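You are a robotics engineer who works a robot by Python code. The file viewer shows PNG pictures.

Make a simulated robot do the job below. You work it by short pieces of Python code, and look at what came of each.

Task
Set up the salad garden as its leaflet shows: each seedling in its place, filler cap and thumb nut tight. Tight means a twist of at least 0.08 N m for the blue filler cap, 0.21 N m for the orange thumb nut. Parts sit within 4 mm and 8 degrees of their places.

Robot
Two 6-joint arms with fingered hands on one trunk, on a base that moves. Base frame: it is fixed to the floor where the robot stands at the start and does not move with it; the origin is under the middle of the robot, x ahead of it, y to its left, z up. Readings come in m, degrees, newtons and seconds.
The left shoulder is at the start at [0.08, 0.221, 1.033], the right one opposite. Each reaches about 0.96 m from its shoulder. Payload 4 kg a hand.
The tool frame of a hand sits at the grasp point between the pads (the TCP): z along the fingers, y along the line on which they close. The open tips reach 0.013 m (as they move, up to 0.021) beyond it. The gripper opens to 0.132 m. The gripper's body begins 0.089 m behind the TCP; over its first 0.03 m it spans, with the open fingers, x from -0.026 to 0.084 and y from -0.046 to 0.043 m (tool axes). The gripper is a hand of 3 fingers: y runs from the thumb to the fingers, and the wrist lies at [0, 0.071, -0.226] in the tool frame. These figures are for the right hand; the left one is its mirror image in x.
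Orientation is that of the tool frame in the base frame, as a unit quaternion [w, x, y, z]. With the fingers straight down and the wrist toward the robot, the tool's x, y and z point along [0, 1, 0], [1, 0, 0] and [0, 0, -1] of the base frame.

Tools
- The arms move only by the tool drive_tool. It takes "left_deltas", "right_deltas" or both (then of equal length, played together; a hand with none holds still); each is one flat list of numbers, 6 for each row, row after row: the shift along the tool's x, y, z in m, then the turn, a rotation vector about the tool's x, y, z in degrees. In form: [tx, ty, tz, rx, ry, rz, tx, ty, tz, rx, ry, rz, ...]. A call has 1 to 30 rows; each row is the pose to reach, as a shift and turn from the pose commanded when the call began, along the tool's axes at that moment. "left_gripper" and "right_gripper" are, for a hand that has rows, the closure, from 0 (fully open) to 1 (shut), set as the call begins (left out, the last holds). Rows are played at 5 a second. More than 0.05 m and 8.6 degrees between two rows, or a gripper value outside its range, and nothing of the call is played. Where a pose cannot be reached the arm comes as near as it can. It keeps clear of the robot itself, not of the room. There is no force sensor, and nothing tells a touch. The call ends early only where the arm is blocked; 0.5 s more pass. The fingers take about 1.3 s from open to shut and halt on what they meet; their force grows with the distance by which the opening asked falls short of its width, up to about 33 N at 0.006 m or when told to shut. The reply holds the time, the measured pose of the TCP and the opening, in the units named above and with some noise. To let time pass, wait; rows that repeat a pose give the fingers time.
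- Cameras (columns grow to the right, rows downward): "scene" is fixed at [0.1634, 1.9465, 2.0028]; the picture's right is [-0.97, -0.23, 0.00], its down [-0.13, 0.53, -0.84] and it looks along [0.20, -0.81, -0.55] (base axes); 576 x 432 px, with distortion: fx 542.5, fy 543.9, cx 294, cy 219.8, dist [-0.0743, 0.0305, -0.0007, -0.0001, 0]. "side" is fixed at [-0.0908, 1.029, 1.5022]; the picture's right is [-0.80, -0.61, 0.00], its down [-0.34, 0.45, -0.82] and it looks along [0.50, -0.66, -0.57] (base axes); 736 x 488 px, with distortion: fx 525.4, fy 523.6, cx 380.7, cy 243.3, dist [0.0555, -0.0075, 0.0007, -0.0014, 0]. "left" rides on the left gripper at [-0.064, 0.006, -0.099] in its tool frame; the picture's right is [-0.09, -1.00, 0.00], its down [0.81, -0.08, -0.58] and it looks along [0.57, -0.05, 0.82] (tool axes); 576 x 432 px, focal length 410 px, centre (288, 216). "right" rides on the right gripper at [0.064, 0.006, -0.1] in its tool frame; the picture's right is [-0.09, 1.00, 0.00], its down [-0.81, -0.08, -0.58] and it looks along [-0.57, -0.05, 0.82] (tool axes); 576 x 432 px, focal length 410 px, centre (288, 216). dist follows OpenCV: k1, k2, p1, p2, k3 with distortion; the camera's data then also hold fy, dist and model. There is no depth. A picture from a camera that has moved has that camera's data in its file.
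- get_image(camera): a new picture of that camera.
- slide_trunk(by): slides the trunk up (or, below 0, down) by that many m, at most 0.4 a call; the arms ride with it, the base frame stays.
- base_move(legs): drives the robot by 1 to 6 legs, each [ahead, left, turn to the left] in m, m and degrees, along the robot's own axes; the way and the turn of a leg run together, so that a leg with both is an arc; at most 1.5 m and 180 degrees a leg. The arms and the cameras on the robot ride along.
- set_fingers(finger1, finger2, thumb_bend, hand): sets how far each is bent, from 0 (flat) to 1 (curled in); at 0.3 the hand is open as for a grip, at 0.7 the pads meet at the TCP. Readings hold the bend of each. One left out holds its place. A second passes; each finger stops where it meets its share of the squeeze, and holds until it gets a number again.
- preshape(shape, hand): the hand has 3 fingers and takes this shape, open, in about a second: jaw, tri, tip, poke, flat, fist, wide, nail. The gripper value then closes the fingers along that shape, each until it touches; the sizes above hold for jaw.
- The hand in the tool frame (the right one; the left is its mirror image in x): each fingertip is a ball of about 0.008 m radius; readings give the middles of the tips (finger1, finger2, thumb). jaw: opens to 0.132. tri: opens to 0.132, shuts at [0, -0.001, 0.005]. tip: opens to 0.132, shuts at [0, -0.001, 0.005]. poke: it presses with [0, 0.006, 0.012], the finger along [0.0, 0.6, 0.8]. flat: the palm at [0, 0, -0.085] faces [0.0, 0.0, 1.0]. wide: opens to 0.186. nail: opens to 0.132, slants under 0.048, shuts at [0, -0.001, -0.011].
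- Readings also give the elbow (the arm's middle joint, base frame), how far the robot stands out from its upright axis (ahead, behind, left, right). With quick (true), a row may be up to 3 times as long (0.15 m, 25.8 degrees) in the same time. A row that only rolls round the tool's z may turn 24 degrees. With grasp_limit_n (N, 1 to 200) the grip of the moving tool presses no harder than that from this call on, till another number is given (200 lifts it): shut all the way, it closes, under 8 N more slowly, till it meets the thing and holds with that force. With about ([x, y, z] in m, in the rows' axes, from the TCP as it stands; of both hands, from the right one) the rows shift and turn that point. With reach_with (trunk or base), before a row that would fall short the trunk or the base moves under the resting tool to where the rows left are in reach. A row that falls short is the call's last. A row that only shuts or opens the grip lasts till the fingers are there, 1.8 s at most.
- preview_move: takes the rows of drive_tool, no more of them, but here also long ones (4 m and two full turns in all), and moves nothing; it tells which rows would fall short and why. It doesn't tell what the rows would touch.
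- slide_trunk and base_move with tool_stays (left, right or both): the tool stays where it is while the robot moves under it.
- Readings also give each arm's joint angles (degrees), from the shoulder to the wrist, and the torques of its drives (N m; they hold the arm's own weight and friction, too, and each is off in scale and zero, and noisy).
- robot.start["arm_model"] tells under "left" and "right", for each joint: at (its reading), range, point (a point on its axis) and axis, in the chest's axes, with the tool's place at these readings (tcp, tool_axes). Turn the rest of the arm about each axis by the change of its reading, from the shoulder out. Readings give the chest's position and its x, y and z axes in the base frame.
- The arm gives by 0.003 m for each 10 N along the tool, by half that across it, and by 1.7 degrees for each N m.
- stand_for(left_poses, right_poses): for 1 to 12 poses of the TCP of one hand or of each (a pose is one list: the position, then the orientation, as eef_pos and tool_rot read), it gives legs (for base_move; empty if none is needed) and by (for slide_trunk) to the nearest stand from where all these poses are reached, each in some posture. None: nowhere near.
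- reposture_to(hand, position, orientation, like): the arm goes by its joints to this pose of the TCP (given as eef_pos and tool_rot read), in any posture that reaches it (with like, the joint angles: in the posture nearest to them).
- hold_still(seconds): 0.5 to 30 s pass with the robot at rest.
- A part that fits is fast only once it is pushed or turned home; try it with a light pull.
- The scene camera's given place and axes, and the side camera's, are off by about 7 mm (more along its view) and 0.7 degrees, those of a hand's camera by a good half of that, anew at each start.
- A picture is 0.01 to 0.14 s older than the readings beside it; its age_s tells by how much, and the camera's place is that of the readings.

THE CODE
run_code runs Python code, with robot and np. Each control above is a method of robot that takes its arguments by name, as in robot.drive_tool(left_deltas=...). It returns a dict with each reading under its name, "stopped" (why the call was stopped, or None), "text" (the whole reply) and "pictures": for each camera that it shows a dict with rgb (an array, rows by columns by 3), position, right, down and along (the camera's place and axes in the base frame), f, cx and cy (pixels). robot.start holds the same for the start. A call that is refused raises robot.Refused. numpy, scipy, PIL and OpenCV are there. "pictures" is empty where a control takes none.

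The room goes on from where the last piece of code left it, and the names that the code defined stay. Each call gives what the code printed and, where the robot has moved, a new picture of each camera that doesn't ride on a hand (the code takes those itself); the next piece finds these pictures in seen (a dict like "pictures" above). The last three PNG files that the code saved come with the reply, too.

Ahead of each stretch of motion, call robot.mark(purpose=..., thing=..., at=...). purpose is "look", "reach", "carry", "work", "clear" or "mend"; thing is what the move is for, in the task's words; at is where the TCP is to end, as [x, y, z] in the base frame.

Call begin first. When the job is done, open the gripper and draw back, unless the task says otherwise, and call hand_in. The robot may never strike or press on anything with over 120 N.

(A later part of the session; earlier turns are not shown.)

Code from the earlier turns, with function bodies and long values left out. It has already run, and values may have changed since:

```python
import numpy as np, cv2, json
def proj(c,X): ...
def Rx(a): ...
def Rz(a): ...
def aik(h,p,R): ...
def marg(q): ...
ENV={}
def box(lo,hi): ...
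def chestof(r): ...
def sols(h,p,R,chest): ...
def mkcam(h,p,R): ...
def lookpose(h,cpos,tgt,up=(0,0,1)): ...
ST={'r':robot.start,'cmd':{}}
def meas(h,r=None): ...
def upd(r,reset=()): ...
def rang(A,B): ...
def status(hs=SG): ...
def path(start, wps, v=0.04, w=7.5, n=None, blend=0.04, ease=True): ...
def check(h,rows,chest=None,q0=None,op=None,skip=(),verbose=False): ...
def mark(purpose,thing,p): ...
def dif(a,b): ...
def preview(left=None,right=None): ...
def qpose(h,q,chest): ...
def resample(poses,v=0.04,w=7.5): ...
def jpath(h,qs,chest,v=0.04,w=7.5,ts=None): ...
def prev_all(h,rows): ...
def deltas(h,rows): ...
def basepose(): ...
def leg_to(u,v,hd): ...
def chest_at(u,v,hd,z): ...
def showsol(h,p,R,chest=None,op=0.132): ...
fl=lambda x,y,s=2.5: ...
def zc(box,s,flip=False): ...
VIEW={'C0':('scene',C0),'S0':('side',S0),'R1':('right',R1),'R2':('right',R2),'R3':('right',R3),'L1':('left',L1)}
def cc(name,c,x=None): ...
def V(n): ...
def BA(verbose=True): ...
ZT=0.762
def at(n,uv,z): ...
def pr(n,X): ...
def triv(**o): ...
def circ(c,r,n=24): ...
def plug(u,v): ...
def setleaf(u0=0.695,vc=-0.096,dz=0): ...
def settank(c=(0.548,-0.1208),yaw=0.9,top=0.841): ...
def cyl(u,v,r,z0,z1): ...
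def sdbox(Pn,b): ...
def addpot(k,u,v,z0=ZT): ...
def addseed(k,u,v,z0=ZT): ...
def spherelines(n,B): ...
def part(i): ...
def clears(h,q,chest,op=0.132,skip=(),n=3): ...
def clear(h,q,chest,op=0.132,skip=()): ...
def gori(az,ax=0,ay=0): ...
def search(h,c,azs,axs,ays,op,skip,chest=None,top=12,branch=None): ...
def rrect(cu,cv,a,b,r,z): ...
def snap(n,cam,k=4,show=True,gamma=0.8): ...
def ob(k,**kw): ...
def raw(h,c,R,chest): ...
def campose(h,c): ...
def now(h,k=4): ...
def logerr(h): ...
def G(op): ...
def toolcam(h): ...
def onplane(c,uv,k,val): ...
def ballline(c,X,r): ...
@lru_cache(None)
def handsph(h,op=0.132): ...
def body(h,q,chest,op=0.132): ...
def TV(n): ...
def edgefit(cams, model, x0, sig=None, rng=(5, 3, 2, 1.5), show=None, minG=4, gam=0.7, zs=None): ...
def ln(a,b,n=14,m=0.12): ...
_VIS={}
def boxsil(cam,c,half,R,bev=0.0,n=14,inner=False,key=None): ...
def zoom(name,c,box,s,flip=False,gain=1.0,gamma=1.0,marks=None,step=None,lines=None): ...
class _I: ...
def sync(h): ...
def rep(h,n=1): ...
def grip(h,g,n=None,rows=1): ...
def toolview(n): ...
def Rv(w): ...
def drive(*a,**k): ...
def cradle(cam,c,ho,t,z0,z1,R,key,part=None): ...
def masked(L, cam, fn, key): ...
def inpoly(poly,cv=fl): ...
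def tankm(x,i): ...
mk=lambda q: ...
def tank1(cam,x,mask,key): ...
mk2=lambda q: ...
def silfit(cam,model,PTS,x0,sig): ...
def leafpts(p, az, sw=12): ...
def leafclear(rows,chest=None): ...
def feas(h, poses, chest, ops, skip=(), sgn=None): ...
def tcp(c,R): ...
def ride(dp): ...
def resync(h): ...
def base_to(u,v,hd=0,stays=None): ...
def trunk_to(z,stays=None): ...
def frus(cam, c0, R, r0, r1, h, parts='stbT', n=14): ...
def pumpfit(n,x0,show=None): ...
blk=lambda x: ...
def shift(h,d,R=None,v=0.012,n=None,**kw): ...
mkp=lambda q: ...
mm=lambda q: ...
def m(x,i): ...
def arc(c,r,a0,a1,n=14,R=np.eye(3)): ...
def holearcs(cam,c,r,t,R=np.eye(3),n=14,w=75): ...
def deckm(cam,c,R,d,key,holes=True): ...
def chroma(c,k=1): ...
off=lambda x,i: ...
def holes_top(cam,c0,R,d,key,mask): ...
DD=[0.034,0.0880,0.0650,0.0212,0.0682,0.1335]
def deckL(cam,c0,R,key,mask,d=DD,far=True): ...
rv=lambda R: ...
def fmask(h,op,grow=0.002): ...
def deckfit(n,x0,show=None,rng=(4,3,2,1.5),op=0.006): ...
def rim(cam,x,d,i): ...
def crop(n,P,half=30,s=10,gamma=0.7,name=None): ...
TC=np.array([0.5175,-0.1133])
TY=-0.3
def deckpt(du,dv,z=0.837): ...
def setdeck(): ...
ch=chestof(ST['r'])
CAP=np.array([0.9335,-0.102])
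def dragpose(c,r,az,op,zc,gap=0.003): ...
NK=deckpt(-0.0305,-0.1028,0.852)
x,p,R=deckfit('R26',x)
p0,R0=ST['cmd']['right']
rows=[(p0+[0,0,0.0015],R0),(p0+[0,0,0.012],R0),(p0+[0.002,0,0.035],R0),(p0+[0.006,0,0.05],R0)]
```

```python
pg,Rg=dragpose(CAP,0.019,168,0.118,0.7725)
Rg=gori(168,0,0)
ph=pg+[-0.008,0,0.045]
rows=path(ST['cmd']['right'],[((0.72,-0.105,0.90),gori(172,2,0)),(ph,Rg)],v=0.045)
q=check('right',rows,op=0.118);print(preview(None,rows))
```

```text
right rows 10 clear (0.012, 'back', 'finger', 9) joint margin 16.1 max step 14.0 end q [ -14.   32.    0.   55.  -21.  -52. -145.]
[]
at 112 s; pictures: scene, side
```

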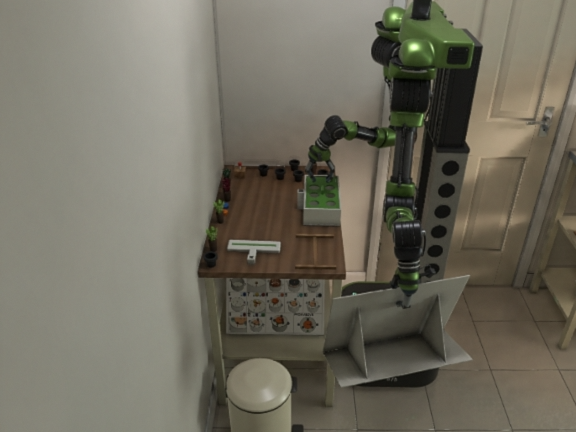

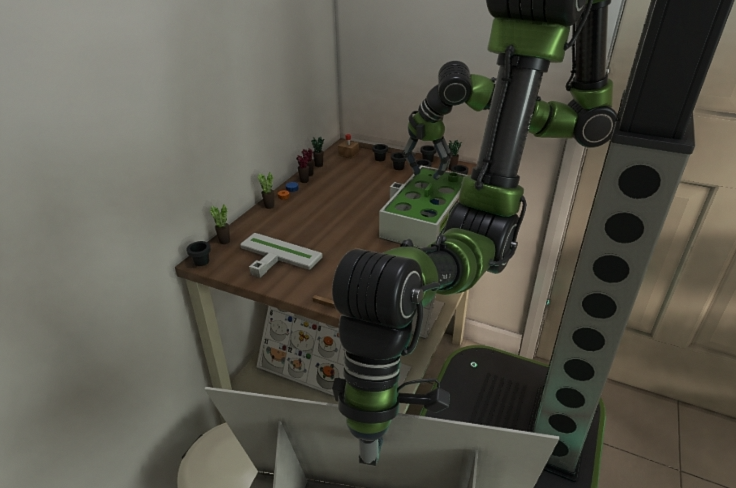

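```python
print(DD)
def deckmodel(cam,x,key,mask,holes=None,rimtoo=True):
    c0=np.array(x[:3]);R=Rz(x[3]);L=[]
    for i,su in enumerate((1,-1)):
        for k in range(3):
            if holes is not None and (i,k) not in holes: continue
            a=holearcs(cam,c0+R@[su*DD[0],DD[1]-k*DD[2],0],DD[3],0.0045,R,w=80);L+=a
    if rimtoo:
        P=lambda a,b:c0+R@[a,b,0.005];o=R.T@(cam['position']-c0);hu,hv=0.0748,0.1398
        for s in(1,-1):
            if s*o[0]<hu-0.01:L.append(ln(P(s*hu,-hv),P(s*hu,-0.02),14,0.04));L.append(ln(P(s*hu,0.02),P(s*hu,hv),14,0.04))
            if s*o[1]<hv-0.01:L.append(ln(P(-hu,s*hv),P(hu,s*hv),16,0.04))
    return masked(L,cam,mask,key)
def deckworld(n,extra=None,show=None,rng=(6,4,2.5,1.5),holes=None,sig=None,op=None,x0=None):
    _VIS.clear();tv=TV(n);fm=fmask(VIEW[n][0],op if op is not None else ST['r'][VIEW[n][0]+'_opening'],0.002)
    m=fm if extra is None else (lambda q:fm(q)|extra(q))
    return edgefit([tv],lambda x,i:deckmodel(tv,x,'dw',m,holes),[TC[0],TC[1],0.837,TY] if x0 is None else x0,rng=rng,show=show,zs=2,sig=sig)
xw=deckworld('R27',show='R27fit.png')
mark('reach','blue filler cap',pg)
r=drive(right=rows,rg=G(0.118));status()
c=snap('R28','right')
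```

```text
[0.034, 0.088, 0.065, 0.0212, 0.0682, 0.1335]
fit n 108 / 174 med px 0.26 p85 0.85 x [ 0.5165 -0.1136  0.8376 -0.1333]
left p [0.307  0.6469 0.9208] err mm [ 1.1 -4.4  2.7] rot [ 0.1  0.  -0. ] open 0.0 q [84.1, 9.9, 0.0, 106.9, -8.1, -93.8, -162.3]
right p [ 0.8901 -0.0959  0.8216] err mm [ 1.6 -1.7 -0.6] rot [ 0.  -0.3  0.2] open 0.1187 q [-14.0, 30.9, 0.0, 57.5, -20.8, -52.9, -146.4]
t 114.6 stopped None chest [ 0.1892 -0.0013  1.3996]
at 115 s; pictures: scene, side, R27fit.png, R28.png
```

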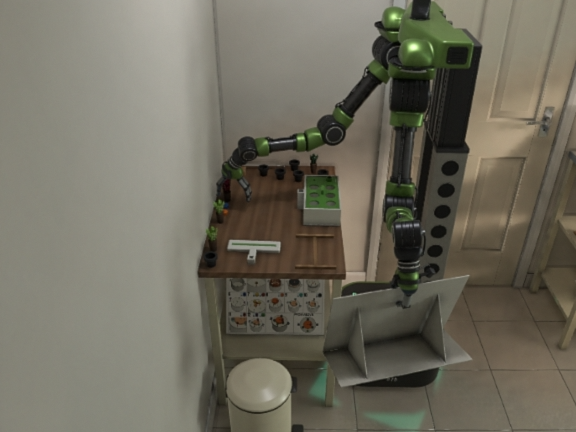

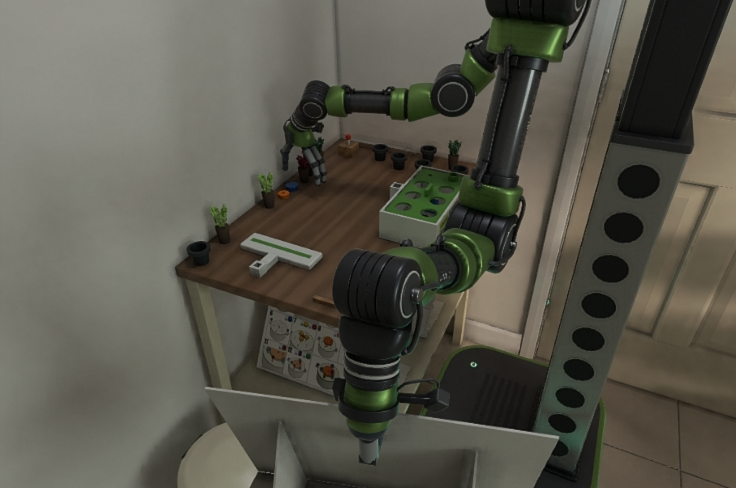

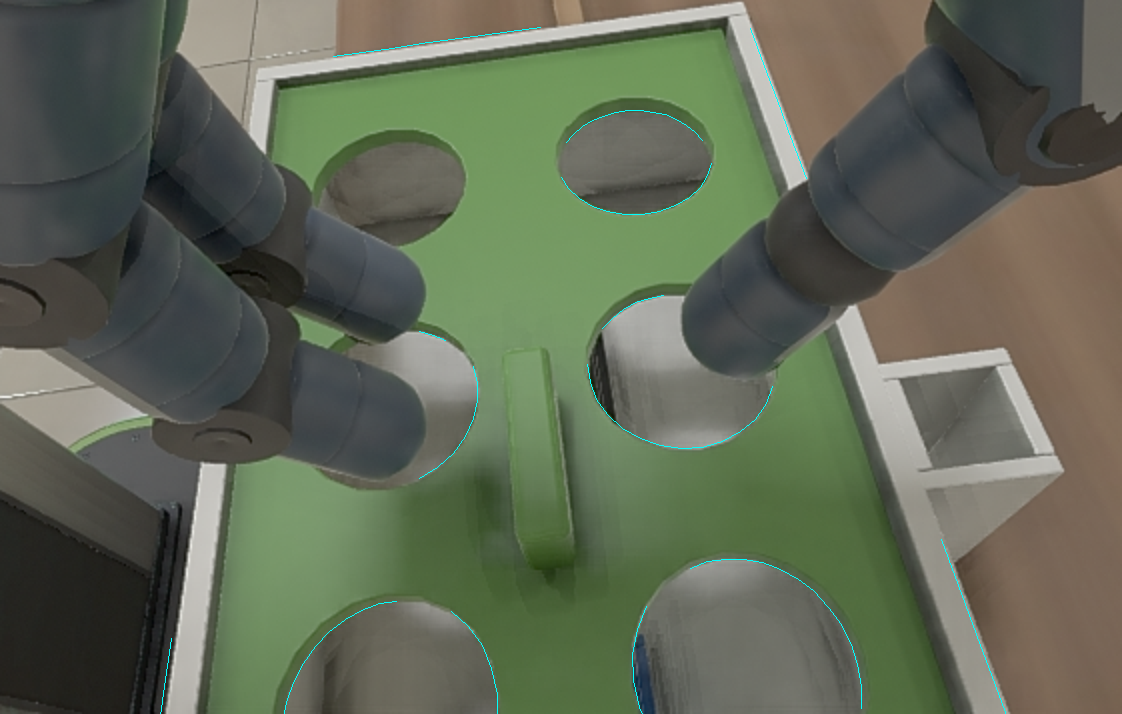

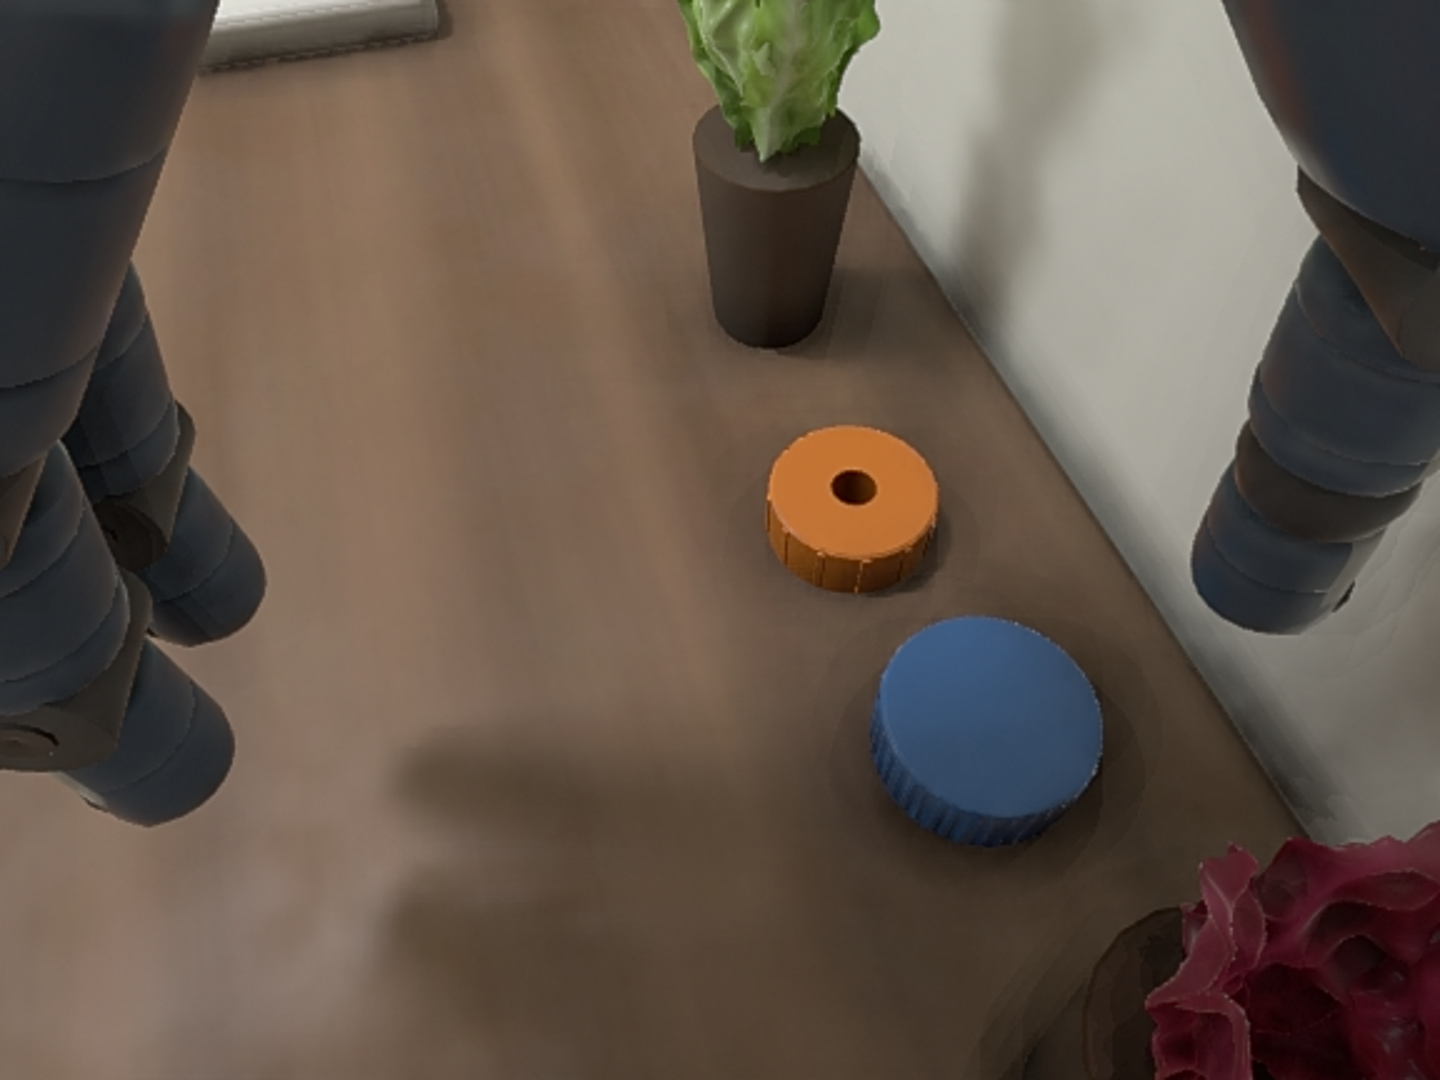

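```python
tv=TV('R28');I3=np.eye(3)
for px in [(990,715),(853,490),(775,150),(1100,530),(1290,815),(900,225)]:
    print(px,at('R28',fl(*px),0.776).round(4),at('R28',fl(*px),0.762).round(4))
c0=at('R28',fl(990,715),0.776)
xc=edgefit([tv],lambda x,i:frus(tv,np.array([x[0],x[1],ZT]),I3,x[2],x[2],x[3],'tTb'),[c0[0],c0[1],0.019,0.014],show='f1.png')
c0=at('R28',fl(853,490),0.775)
xn=edgefit([tv],lambda x,i:frus(tv,np.array([x[0],x[1],ZT]),I3,x[2],x[2],x[3],'tTb')+[arc(np.array([x[0],x[1],ZT+x[3]]),x[4],0,360,24)],[c0[0],c0[1],0.016,0.013,0.004],show='f2.png')
xr=edgefit([tv],lambda x,i:frus(tv,np.array([x[0],x[1],ZT]),I3,x[2],x[3],x[4],'sTb'),[0.933,0.012,0.0118,0.0161,0.045],show='f3.png')
print(now('right'))
```

```text
(990, 715) [ 0.9311 -0.1019  0.776 ] [ 0.9369 -0.0968  0.762 ]
(853, 490) [ 0.9271 -0.0531  0.776 ] [ 0.9326 -0.0434  0.762 ]
(775, 150) [0.948  0.0504 0.776 ] [0.9554 0.0698 0.762 ]
(1100, 530) [ 0.9661 -0.0749  0.776 ] [ 0.9752 -0.0672  0.762 ]
(1290, 815) [ 0.9668 -0.1303  0.776 ] [ 0.976  -0.1278  0.762 ]
(900, 225) [0.9657 0.015  0.776 ] [0.9748 0.031  0.762 ]
fit n 43 / 84 med px 0.35 p85 1.25 x [ 0.9303 -0.1022  0.0187  0.0145]
fit n 106 / 108 med px 0.27 p85 0.55 x [ 0.9282 -0.0513  0.0158  0.0117  0.0041]
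fit n 82 / 84 med px 0.15 p85 0.51 x [0.9332 0.0115 0.0123 0.0167 0.0449]
(array([ 0.889 , -0.0958,  0.8225]), array([[-0.2047, -0.9788,  0.0037],
       [-0.9788,  0.2047,  0.0012],
       [-0.0019, -0.0034, -1.    ]]))
at 115 s; pictures: f1.png, f2.png, f3.png
```

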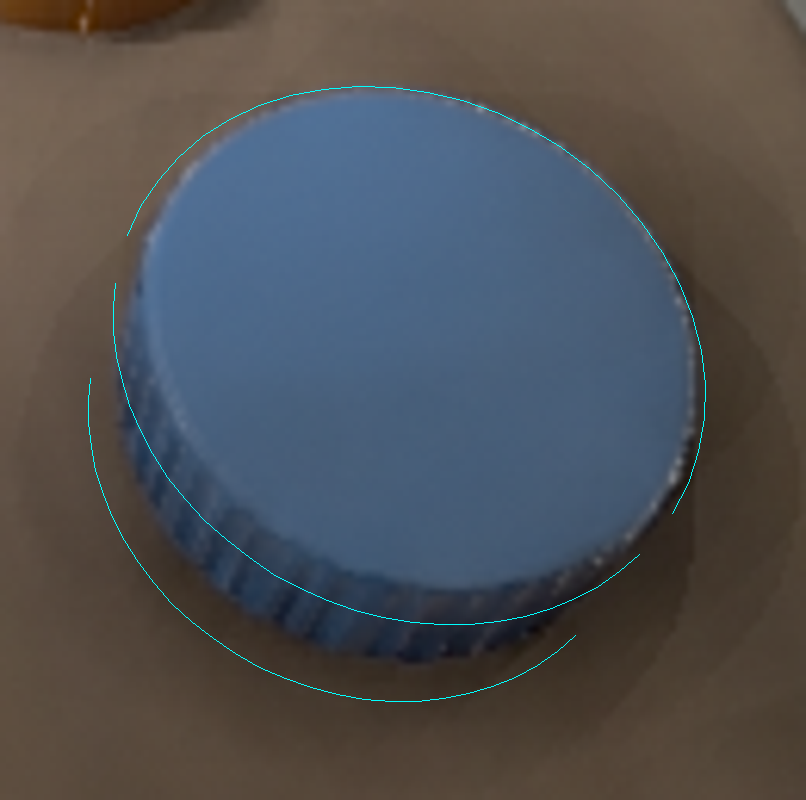

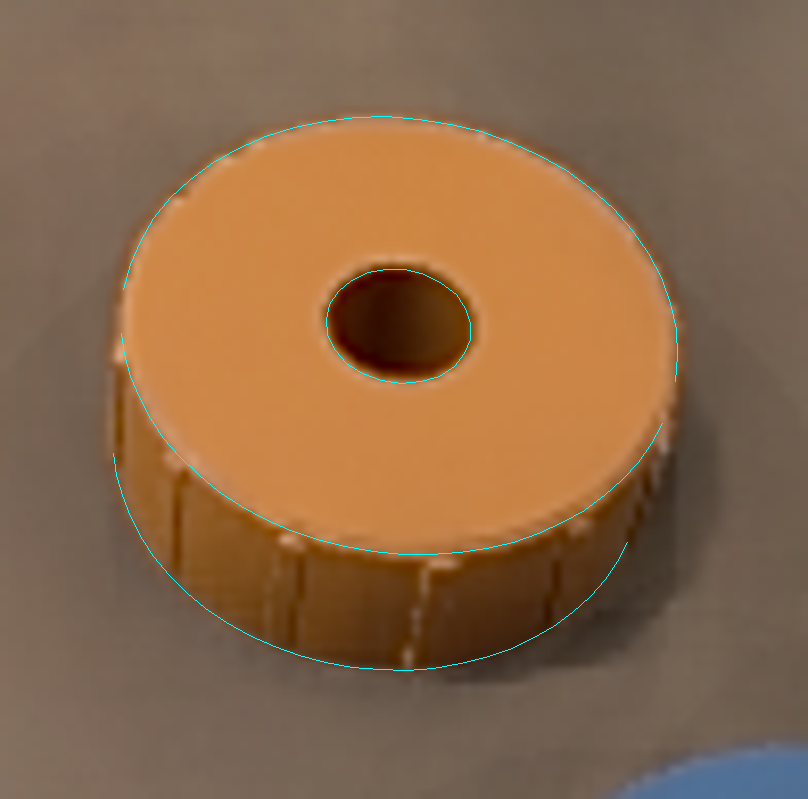

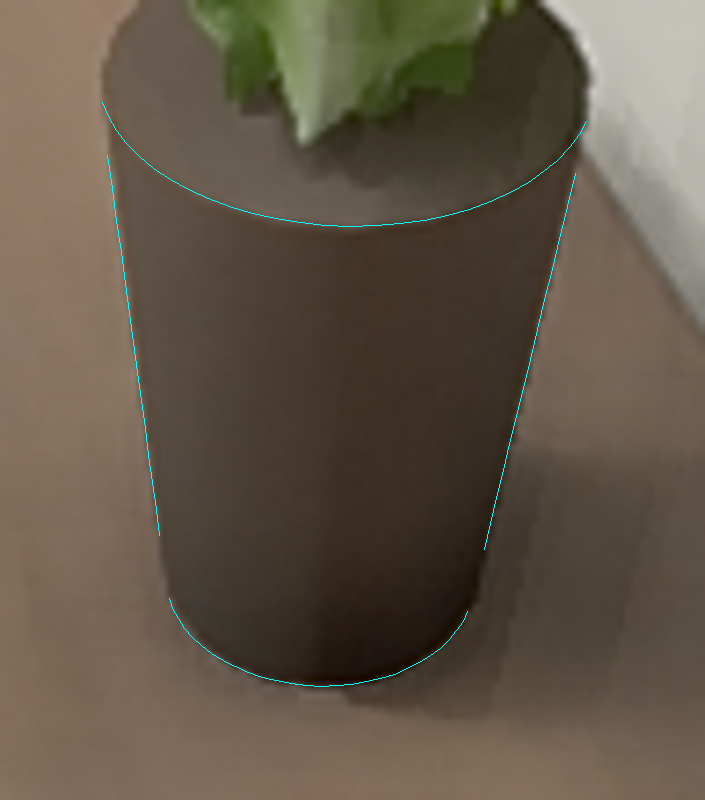

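```python
xc=edgefit([tv],lambda x,i:frus(tv,np.array([x[0],x[1],ZT]),I3,x[2],x[2],x[3],'tTb'),[0.931,-0.1012,0.0172,0.014],show='f1.png',rng=(3,2,1.5))
for z0 in (0.758,0.760,0.762,0.764):
    x_=edgefit([tv],lambda x,i:frus(tv,np.array([x[0],x[1],z0]),I3,x[2],x[2],x[3],'tTb'),xc+np.r_[(0.762-z0)*np.array([0.4,0.35]),0,0],rng=(2,1.5))
    t13=TV('R13')
    x2=edgefit([t13],lambda x,i:frus(t13,np.array([x[0],x[1],z0]),I3,x[2],x[2],x[3],'stb'),x_,rng=(4,3,2,1.5))
tl=TV('L2');xl=edgefit([tl],lambda x,i:frus(tl,np.array([x[0],x[1],ZT]),I3,x[2],x[2],x[3],'tT'),xc,rng=(4,3,2,1.5),sig=[1,1,1,1e-5])
```

```text
fit n 81 / 84 med px 0.21 p85 0.52 x [ 0.9319 -0.101   0.0177  0.0132]
fit n 83 / 84 med px 0.23 p85 0.54 x [ 0.9334 -0.0996  0.0181  0.0135]
fit n 84 / 84 med px 0.08 p85 0.29 x [ 0.9414 -0.1036  0.0183  0.0134]
fit n 81 / 84 med px 0.23 p85 0.51 x [ 0.9327 -0.1003  0.0179  0.0134]
fit n 84 / 84 med px 0.09 p85 0.3 x [ 0.9345 -0.103   0.0181  0.0132]
fit n 81 / 84 med px 0.22 p85 0.49 x [ 0.9319 -0.101   0.0177  0.0131]
fit n 84 / 84 med px 0.1 p85 0.3 x [ 0.9277 -0.1023  0.0178  0.0131]
fit n 81 / 84 med px 0.22 p85 0.51 x [ 0.9311 -0.1017  0.0175  0.0131]
fit n 84 / 84 med px 0.09 p85 0.3 x [ 0.9208 -0.1016  0.0176  0.0129]
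fit n 56 / 56 med px 0.18 p85 0.44 x [ 0.932  -0.1023  0.018   0.0132]
at 115 s; pictures: f1.png
```

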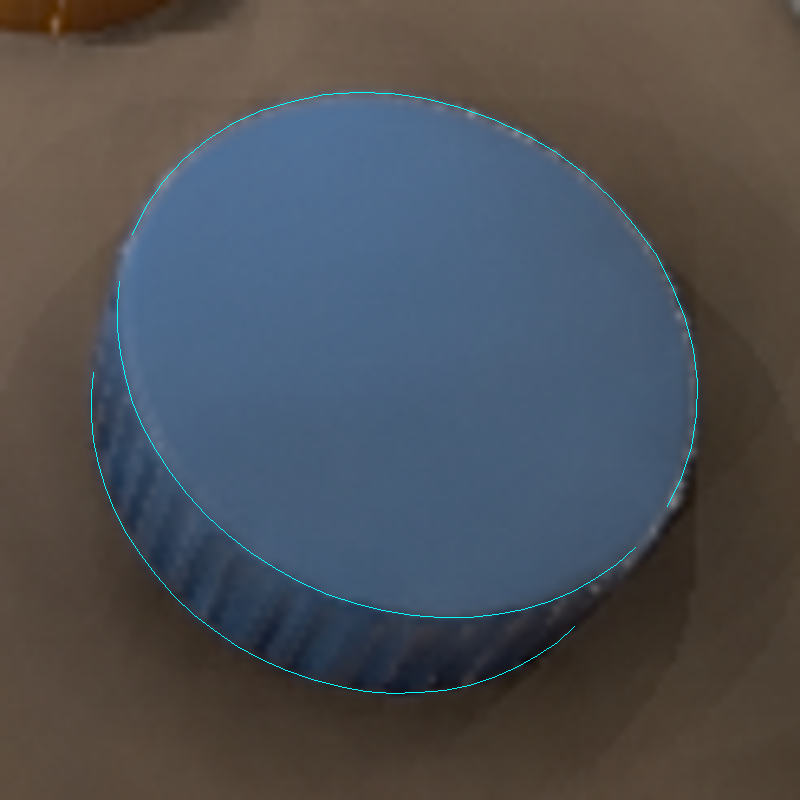

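```python
CAP=np.array([0.9325,-0.1005]);ENV['cap']=cyl(*CAP,0.018,0.7605,0.774);ENV['nut']=cyl(0.9287,-0.0505,0.016,0.7605,0.7725)
Rg=gori(168,-1,0);t=0.118/2+0.009
th=np.r_[CAP,0.7695]-gori(168)[:,1]*(0.018+0.0082+0.004)
pg=th-Rg@[0,-t,0.004];print(pg)
sync('right')
rows=path(ST['cmd']['right'],[(pg+[0,0,0.02],Rg),(pg,Rg)],v=0.014,blend=0.008)
check('right',rows,op=0.118,skip=('table',))
mark('reach','blue filler cap',pg)
r=drive(right=rows);status();print(r['right_fingertips'])
c=snap('R29','right')
def capfit(n,x0,show=None,parts='tTb',r=0.018,h=0.0134,op=None,rng=(5,3,2,1.5),sig=None,hole=None):
    # pose of a short cylinder in the tool frame: bottom centre and tilt
    _VIS.clear();tv=toolview(n);hnd=VIEW[n][0];fm=fmask(hnd,op if op is not None else ST['r'][hnd+'_opening'],0.001)
    def M(x,i):
        R=Rx(180)@Rv([x[3],x[4],0]);L=frus(tv,np.array(x[:3]),R,r,r,h,parts,n=20)
        if hole:L.append(arc(np.array(x[:3])+R[:,2]*h,hole,0,360,24,R))
        return masked(L,tv,fm,'cf')
    x=edgefit([tv],M,x0,rng=rng,show=show,sig=sig);p,R=campose(hnd,VIEW[n][1]);Rw=R@Rx(180)@Rv([x[3],x[4],0])
    return x,p+R@x[:3],Rw[:,2]
p,R=now('right');x0=np.r_[R.T@(np.r_[CAP,0.7605]-p),0,0]
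print(x0,capfit('R29',x0,'f1.png',sig=[1,1,1,1,1]))
```

```text
[ 0.8956 -0.0927  0.7747]
right rows 5 clear (0.004, 'cap', 'finger', 3) joint margin 26.6 max step 4.8 end q [ -14.   38.    0.   38.  -25.  -42. -140.]
left p [0.3068 0.647  0.9209] err mm [ 0.9 -4.4  2.8] rot [ 0.1  0.  -0. ] open 0.0 q [84.1, 9.9, 0.0, 106.9, -8.1, -93.8, -162.3]
right p [ 0.8951 -0.0919  0.7754] err mm [-0.5  0.8  0.7] rot [ 0.2 -0.2  0.1] open 0.1187 q [-14.1, 36.8, 0.0, 39.2, -24.2, -42.4, -140.5]
t 116.2 stopped None chest [ 0.1891 -0.0014  1.3996]
[[0.0123, 0.0658, 0.0065], [-0.0123, 0.0663, 0.0054], [-0.0003, -0.0684, 0.0038]]
fit n 115 / 117 med px 0.23 p85 0.66 x [ 0.0011 -0.0383  0.0143  1.3775 -0.5652]
[ 0.001  -0.0382  0.0147  0.      0.    ] (array([ 0.0011, -0.0383,  0.0143,  1.3775, -0.5652]), array([ 0.9326, -0.1006,  0.7609]), array([-0.0069,  0.0096,  0.9999]))
at 116 s; pictures: scene, side, R29.png, f1.png
```

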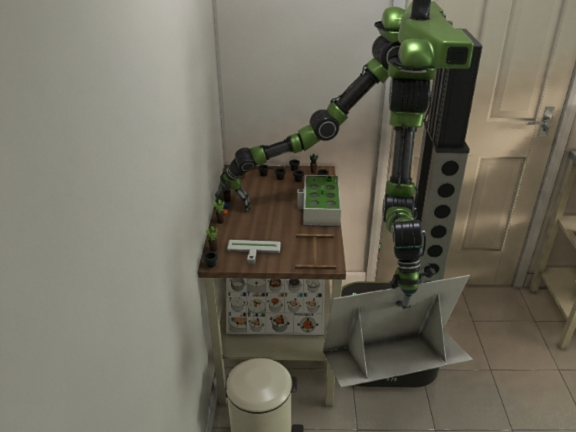

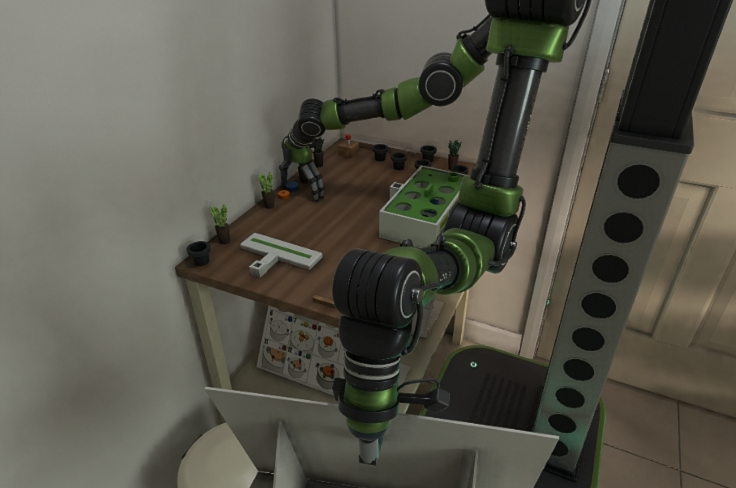

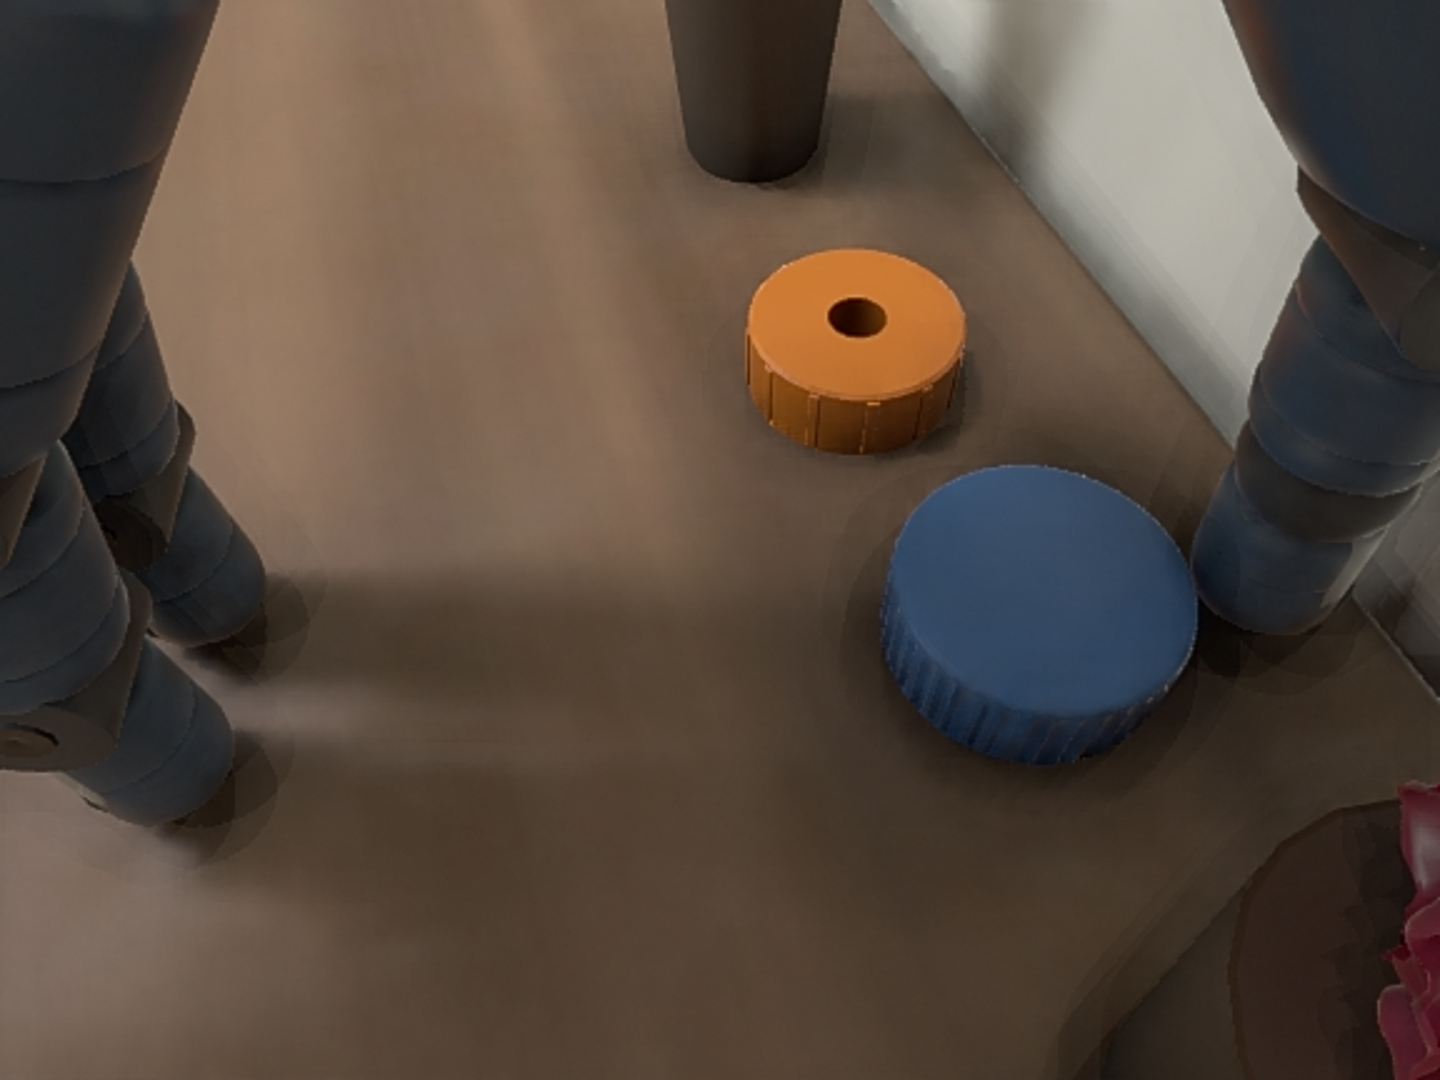

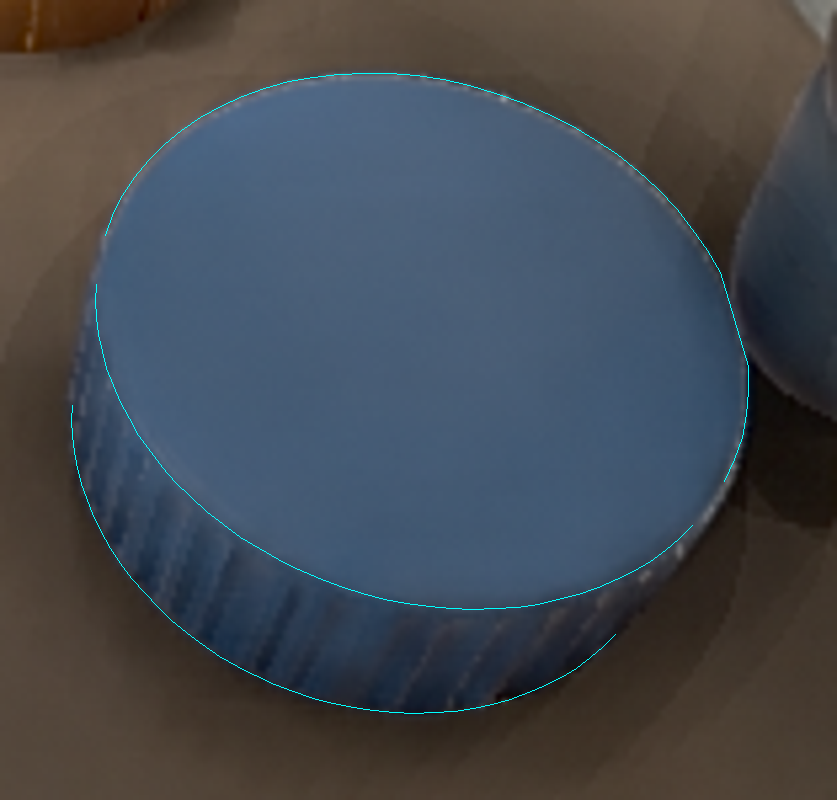

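```python
r=grip('right',1.0,10);status()
c=snap('R30','right')
xcap,pw,zw=capfit('R30',[0.001,-0.001,0.0143,1,0],'f1.png',sig=[1,1,1,5,5],rng=(8,5,3,2,1.5));print(xcap,pw,zw)
```

```text
opening 0.0263 tips [[0.0119, 0.0274, 0.006], [-0.0121, 0.0207, 0.0049], [0.0007, -0.0198, 0.0039]]
left p [0.3068 0.647  0.9209] err mm [ 0.9 -4.4  2.8] rot [ 0.1  0.  -0. ] open 0.0 q [84.1, 9.9, 0.0, 106.9, -8.1, -93.8, -162.3]
right p [ 0.8953 -0.0921  0.7757] err mm [-0.3  0.5  1. ] rot [ 0.1 -0.2  0.1] open 0.0263 q [-14.1, 36.7, 0.0, 39.3, -24.3, -42.4, -140.5]
t 120.2 stopped None chest [ 0.1891 -0.0014  1.3996]
fit n 29 / 85 med px 0.54 p85 1.4 x [ 0.0024  0.0028  0.0053 -3.9994 17.0575]
[ 0.0024  0.0028  0.0053 -3.9994 17.0575] [ 0.8923 -0.0936  0.7709] [ 0.0198 -0.3053  0.952 ]
at 120 s; pictures: scene, side, R30.png, f1.png
```

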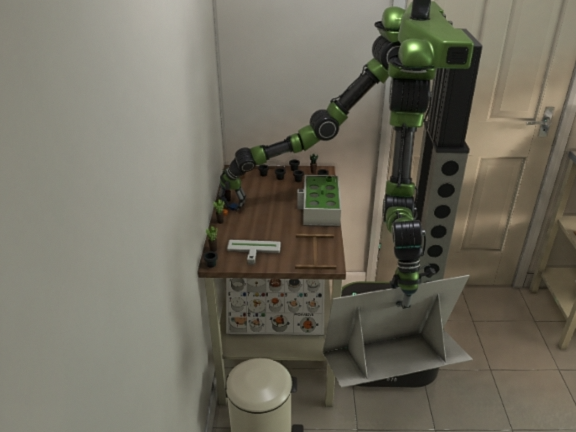

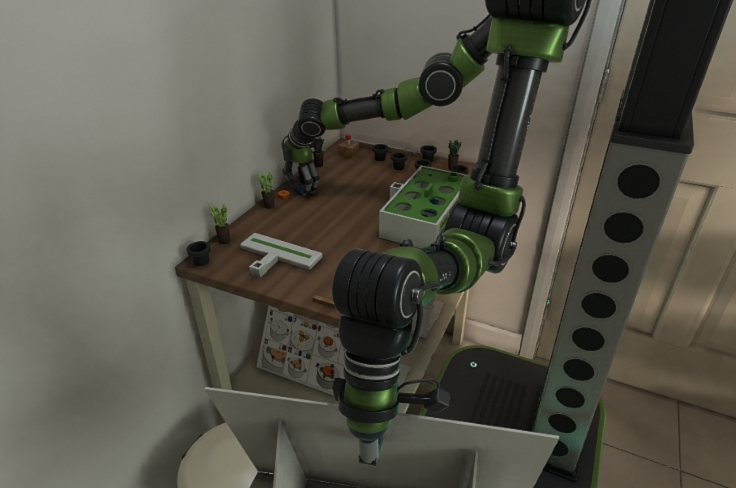

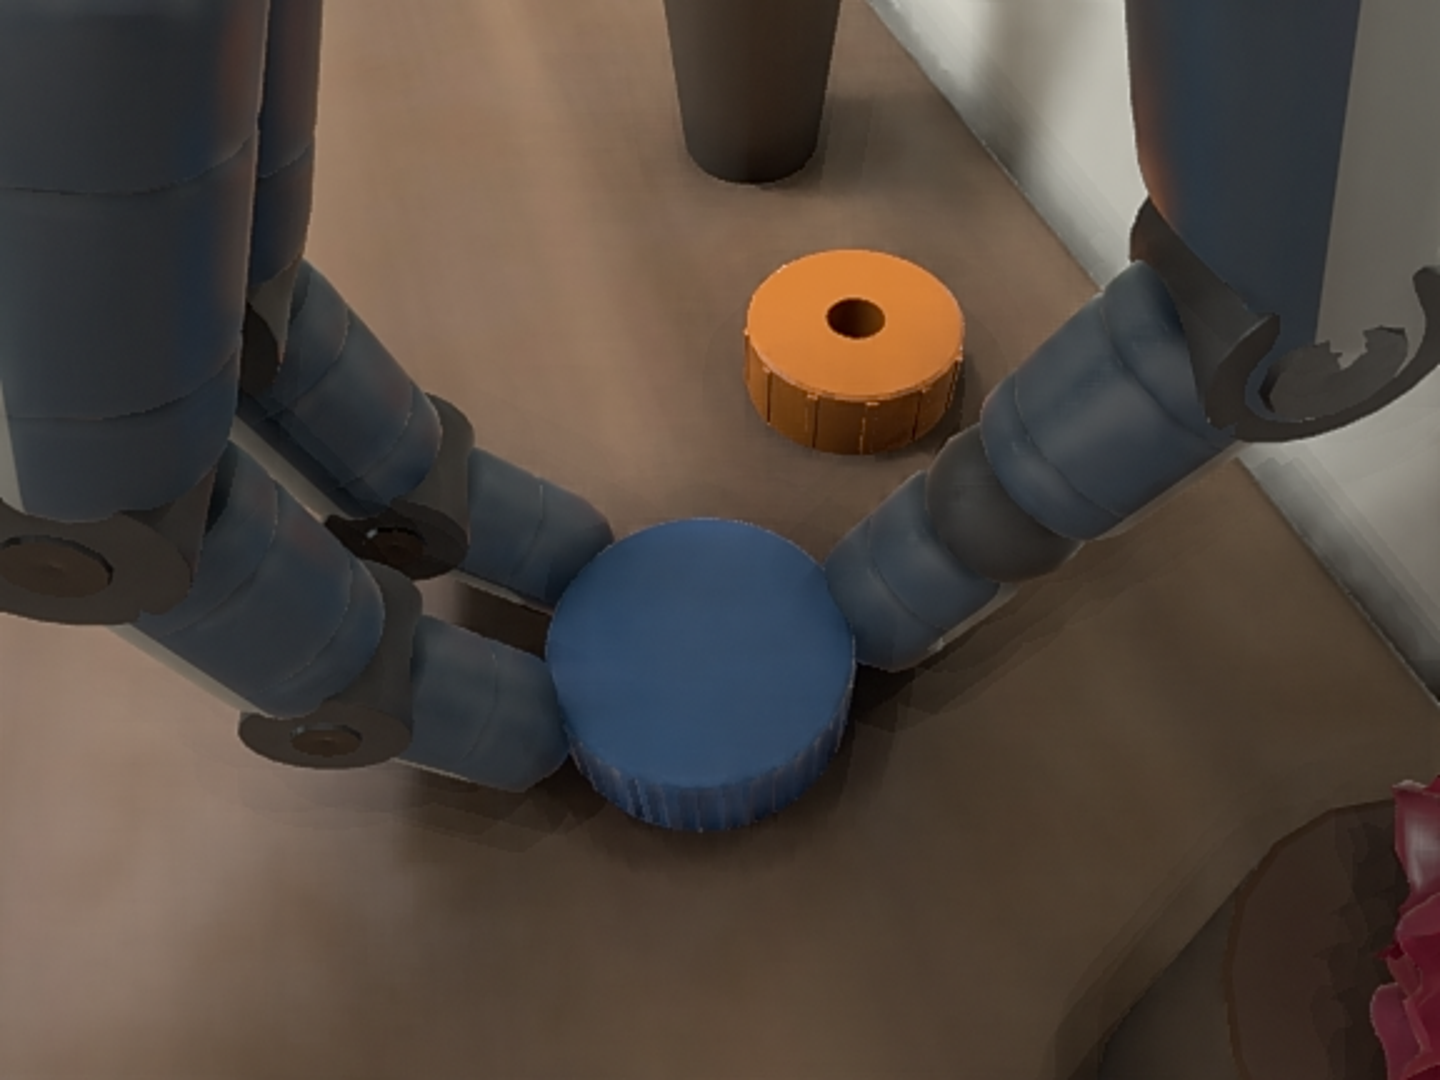

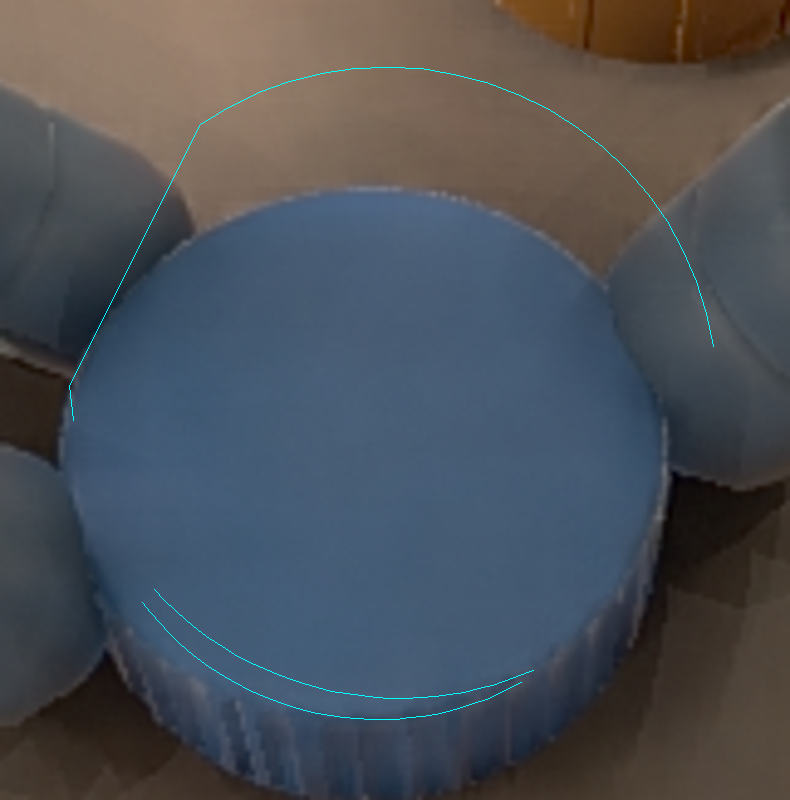

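```python
T3=np.array(r['right_fingertips'])[:,:2]
A_=2*(T3[1:]-T3[0]);b_=(T3[1:]**2).sum(1)-(T3[0]**2).sum();cc=np.linalg.solve(A_,b_);print(cc,np.linalg.norm(T3[0]-cc))
def masked(L,cam,fn,key):
    # drop samples for which fn(pixel) is true (decided once); split at the gaps
    ms=_VIS.setdefault(key,[~fn(np.atleast_2d(proj(cam,l))) for l in L]);o=[]
    for l,m in zip(L,ms):
        idx=np.flatnonzero(m)
        for run in np.split(idx,np.flatnonzero(np.diff(idx)>1)+1):
            if len(run)>=3:o.append(l[run])
    return o
xcap,pw,zw=capfit('R30',[0.006,0.003,0.0143,1,0],'f1.png',sig=[1,1,1,5,5],rng=(5,3,2,1.5),op=0.034);print(xcap,pw,zw)
```

```text
[0.0055 0.004 ] 0.024269235652739654
Traceback (most recent call last):
  File "code111", line 11, in <module>
    xcap,pw,zw=capfit('R30',[0.006,0.003,0.0143,1,0],'f1.png',sig=[1,1,1,5,5],rng=(5,3,2,1.5),op=0.034);print(xcap,pw,zw)
               ~~~~~~^^^^^^^^^^^^^^^^^^^^^^^^^^^^^^^^^^^^^^^^^^^^^^^^^^^^^^^^^^^^^^^^^^^^^^^^^^^^^^^^^^
  File "code109", line 13, in capfit
    _VIS.clear();tv=toolview(n);hnd=VIEW[n][0];fm=fmask(hnd,op if op is not None else ST['r'][hnd+'_opening'],0.001)
                    ~~~~~~~~^^^
  File "code44", line 4, in toolview
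    h=VIEW[n][0];d=toolcam(h);d['rgb']=VIEW[n][1]['rgb'];return d
                   ~~~~~~~^^^
  File "code39", line 4, in toolcam
    t,Rc=CAMT[h];return cc(h,dict(position=t,right=Rc[:,0],down=Rc[:,1],along=Rc[:,2],f=410.2,cx=288.,cy=216.))
                        ~~^^^^^^^^^^^^^^^^^^^^^^^^^^^^^^^^^^^^^^^^^^^^^^^^^^^^^^^^^^^^^^^^^^^^^^^^^^^^^^^^^^^^^
TypeError: 'numpy.ndarray' object is not callable
at 120 s; pictures: none, as the robot has not moved
```

```python
import linecache,ast,re
def alldefs():
    D={}
    for k in sorted([k for k in linecache.cache if re.match(r'code\d+$',k)],key=lambda s:int(s[4:])):
        src=''.join(linecache.cache[k][2])
        try:tr_=ast.parse(src)
        except Exception: continue
        for nd in tr_.body:
            if isinstance(nd,ast.FunctionDef):D[nd.name]=(k,ast.get_source_segment(src,nd))
    return D
DEFS=alldefs()
bad=[n for n in DEFS if not callable(globals().get(n))];print(bad)
for n in bad:print(DEFS[n])
```

```text
['cc']
('code23', "def cc(name,c,x=None):\n    x=CORR[name] if x is None else x;R=camR(c).T;d=dict(c)\n    d['position']=np.array(c['position'])+R@x[:3];Rn=R@Rot.from_rotvec(x[3:]).as_matrix()\n    d['right'],d['down'],d['along']=Rn.T;return d")
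at 120 s; pictures: none, as the robot has not moved
```

```python
exec(DEFS['cc'][1]);print(sorted(DEFS))
xcap,pw,zw=capfit('R30',[0.006,0.003,0.0143,1,0],'f1.png',sig=[1,1,1,5,5],rng=(5,3,2,1.5),op=0.034);print(xcap,pw,zw)
```

```text
['BA', 'G', 'R2q', 'Rv', 'Rx', 'Ry', 'Rz', 'TV', 'V', 'addpot', 'addseed', 'afk', 'aik', 'alldefs', 'arc', 'at', 'avg', 'ballline', 'base_to', 'basepose', 'body', 'box', 'boxsil', 'camK', 'camR', 'campose', 'capfit', 'cc', 'check', 'chest_at', 'chestof', 'chroma', 'circ', 'clear', 'clears', 'cradle', 'crop', 'cyl', 'deckL', 'deckfit', 'deckm', 'deckmodel', 'deckpt', 'deckworld', 'deltas', 'dif', 'dragpose', 'drive', 'edgefit', 'feas', 'fk', 'fmask', 'frus', 'gori', 'grip', 'handsph', 'holearcs', 'holes_top', 'ik', 'inpoly', 'jpath', 'leafclear', 'leafpts', 'leg_to', 'ln', 'logerr', 'lookpose', 'm', 'marg', 'mark', 'masked', 'meas', 'mkcam', 'now', 'ob', 'onplane', 'onz', 'ori', 'part', 'path', 'plug', 'pr', 'prev_all', 'preview', 'proj', 'pumpfit', 'q2R', 'qpose', 'rang', 'raw', 'ray', 'rep', 'resample', 'resync', 'ride', 'rim', 'rrect', 'save', 'sdbox', 'search', 'seg', 'setdeck', 'setleaf', 'settank', 'shift', 'showsol', 'silfit', 'snap', 'sols', 'spherelines', 'status', 'sync', 'tank1', 'tankm', 'tcp', 'toolcam', 'toolview', 'tri', 'triv', 'trunk_to', 'upd', 'zc', 'zoom']
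fit n 94 / 99 med px 0.39 p85 0.94 x [ 0.005   0.0036  0.0149  1.5808 -0.751 ]
[ 0.005   0.0036  0.0149  1.5808 -0.751 ] [ 0.8909 -0.096   0.7612] [-0.0103  0.014   0.9998]
at 120 s; pictures: f1.png
```

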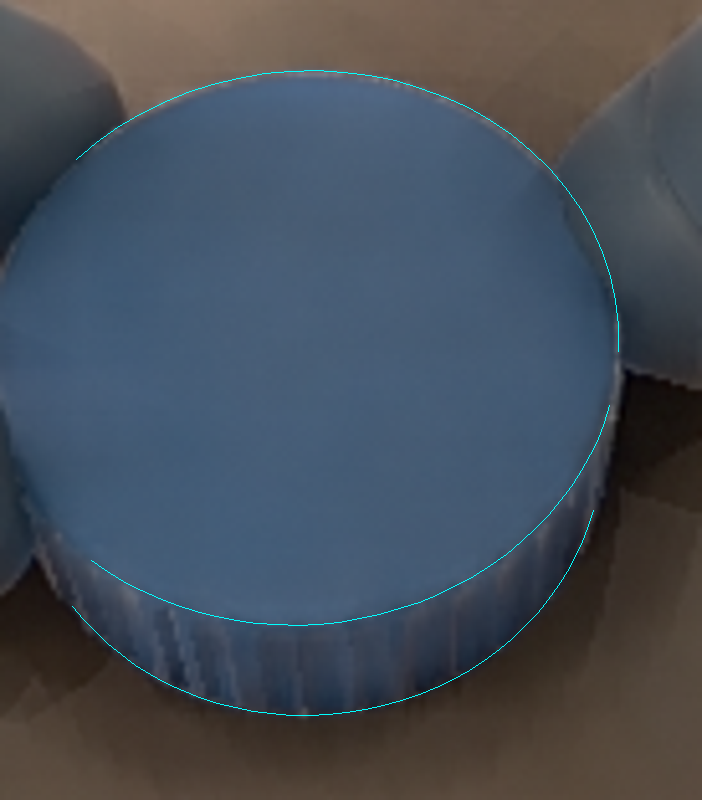

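```python
TC=np.array([0.5168,-0.1135]);TY=-0.15;setdeck();ENV.pop('cap')
NK=deckpt(-0.0305,-0.1028,0.852)
print(ST['r']['trunk travel left (down, up)'])
mark('carry','blue filler cap',NK+[0,0,0.01])
r=trunk_to(ST['r']['chest position'][2]+ST['r']['trunk travel left (down, up)'][1]-0.001)
CB=np.array([0.0052,0.0038,0.0148])
Rg=gori(170,-1,0)
ph=NK+[0,0.012,0.05]-Rg@CB
rows=path(ST['cmd']['right'],[((0.62,-0.18,0.955),Rg),(ph,Rg)],v=0.045)
q=check('right',rows,op=0.034)
r=drive(right=rows);status();print(r['right_fingertips'])
c=snap('R31','right')
```

```text
[-0.652, 0.188]
trunk 1.5875 None
right rows 11 clear (0.039, 'back', 'finger', 0) joint margin 18.4 max step 14.7 end q [ -12.  -32.    0.  110.  -20.  -43. -147.]
left p [0.3039 0.6483 1.1053] err mm [-1.6 -0.1 -1.1] rot [ 0.1 -0.1  0. ] open 0.0 q [83.9, 10.1, 0.0, 106.7, -8.2, -93.8, -162.2]
right p [ 0.4911 -0.2004  0.916 ] err mm [ 0.2 -0.6 -0.7] rot [ 0.  -0.  -0.3] open 0.0265 q [-12.4, -32.1, 0.0, 110.6, -20.9, -43.8, -146.2]
t 126.4 stopped None chest [ 0.1869 -0.0024  1.5866]
[[0.0119, 0.0274, 0.006], [-0.0121, 0.0207, 0.0049], [-0.0001, -0.0193, 0.0039]]
at 126 s; pictures: scene, side, R31.png
```

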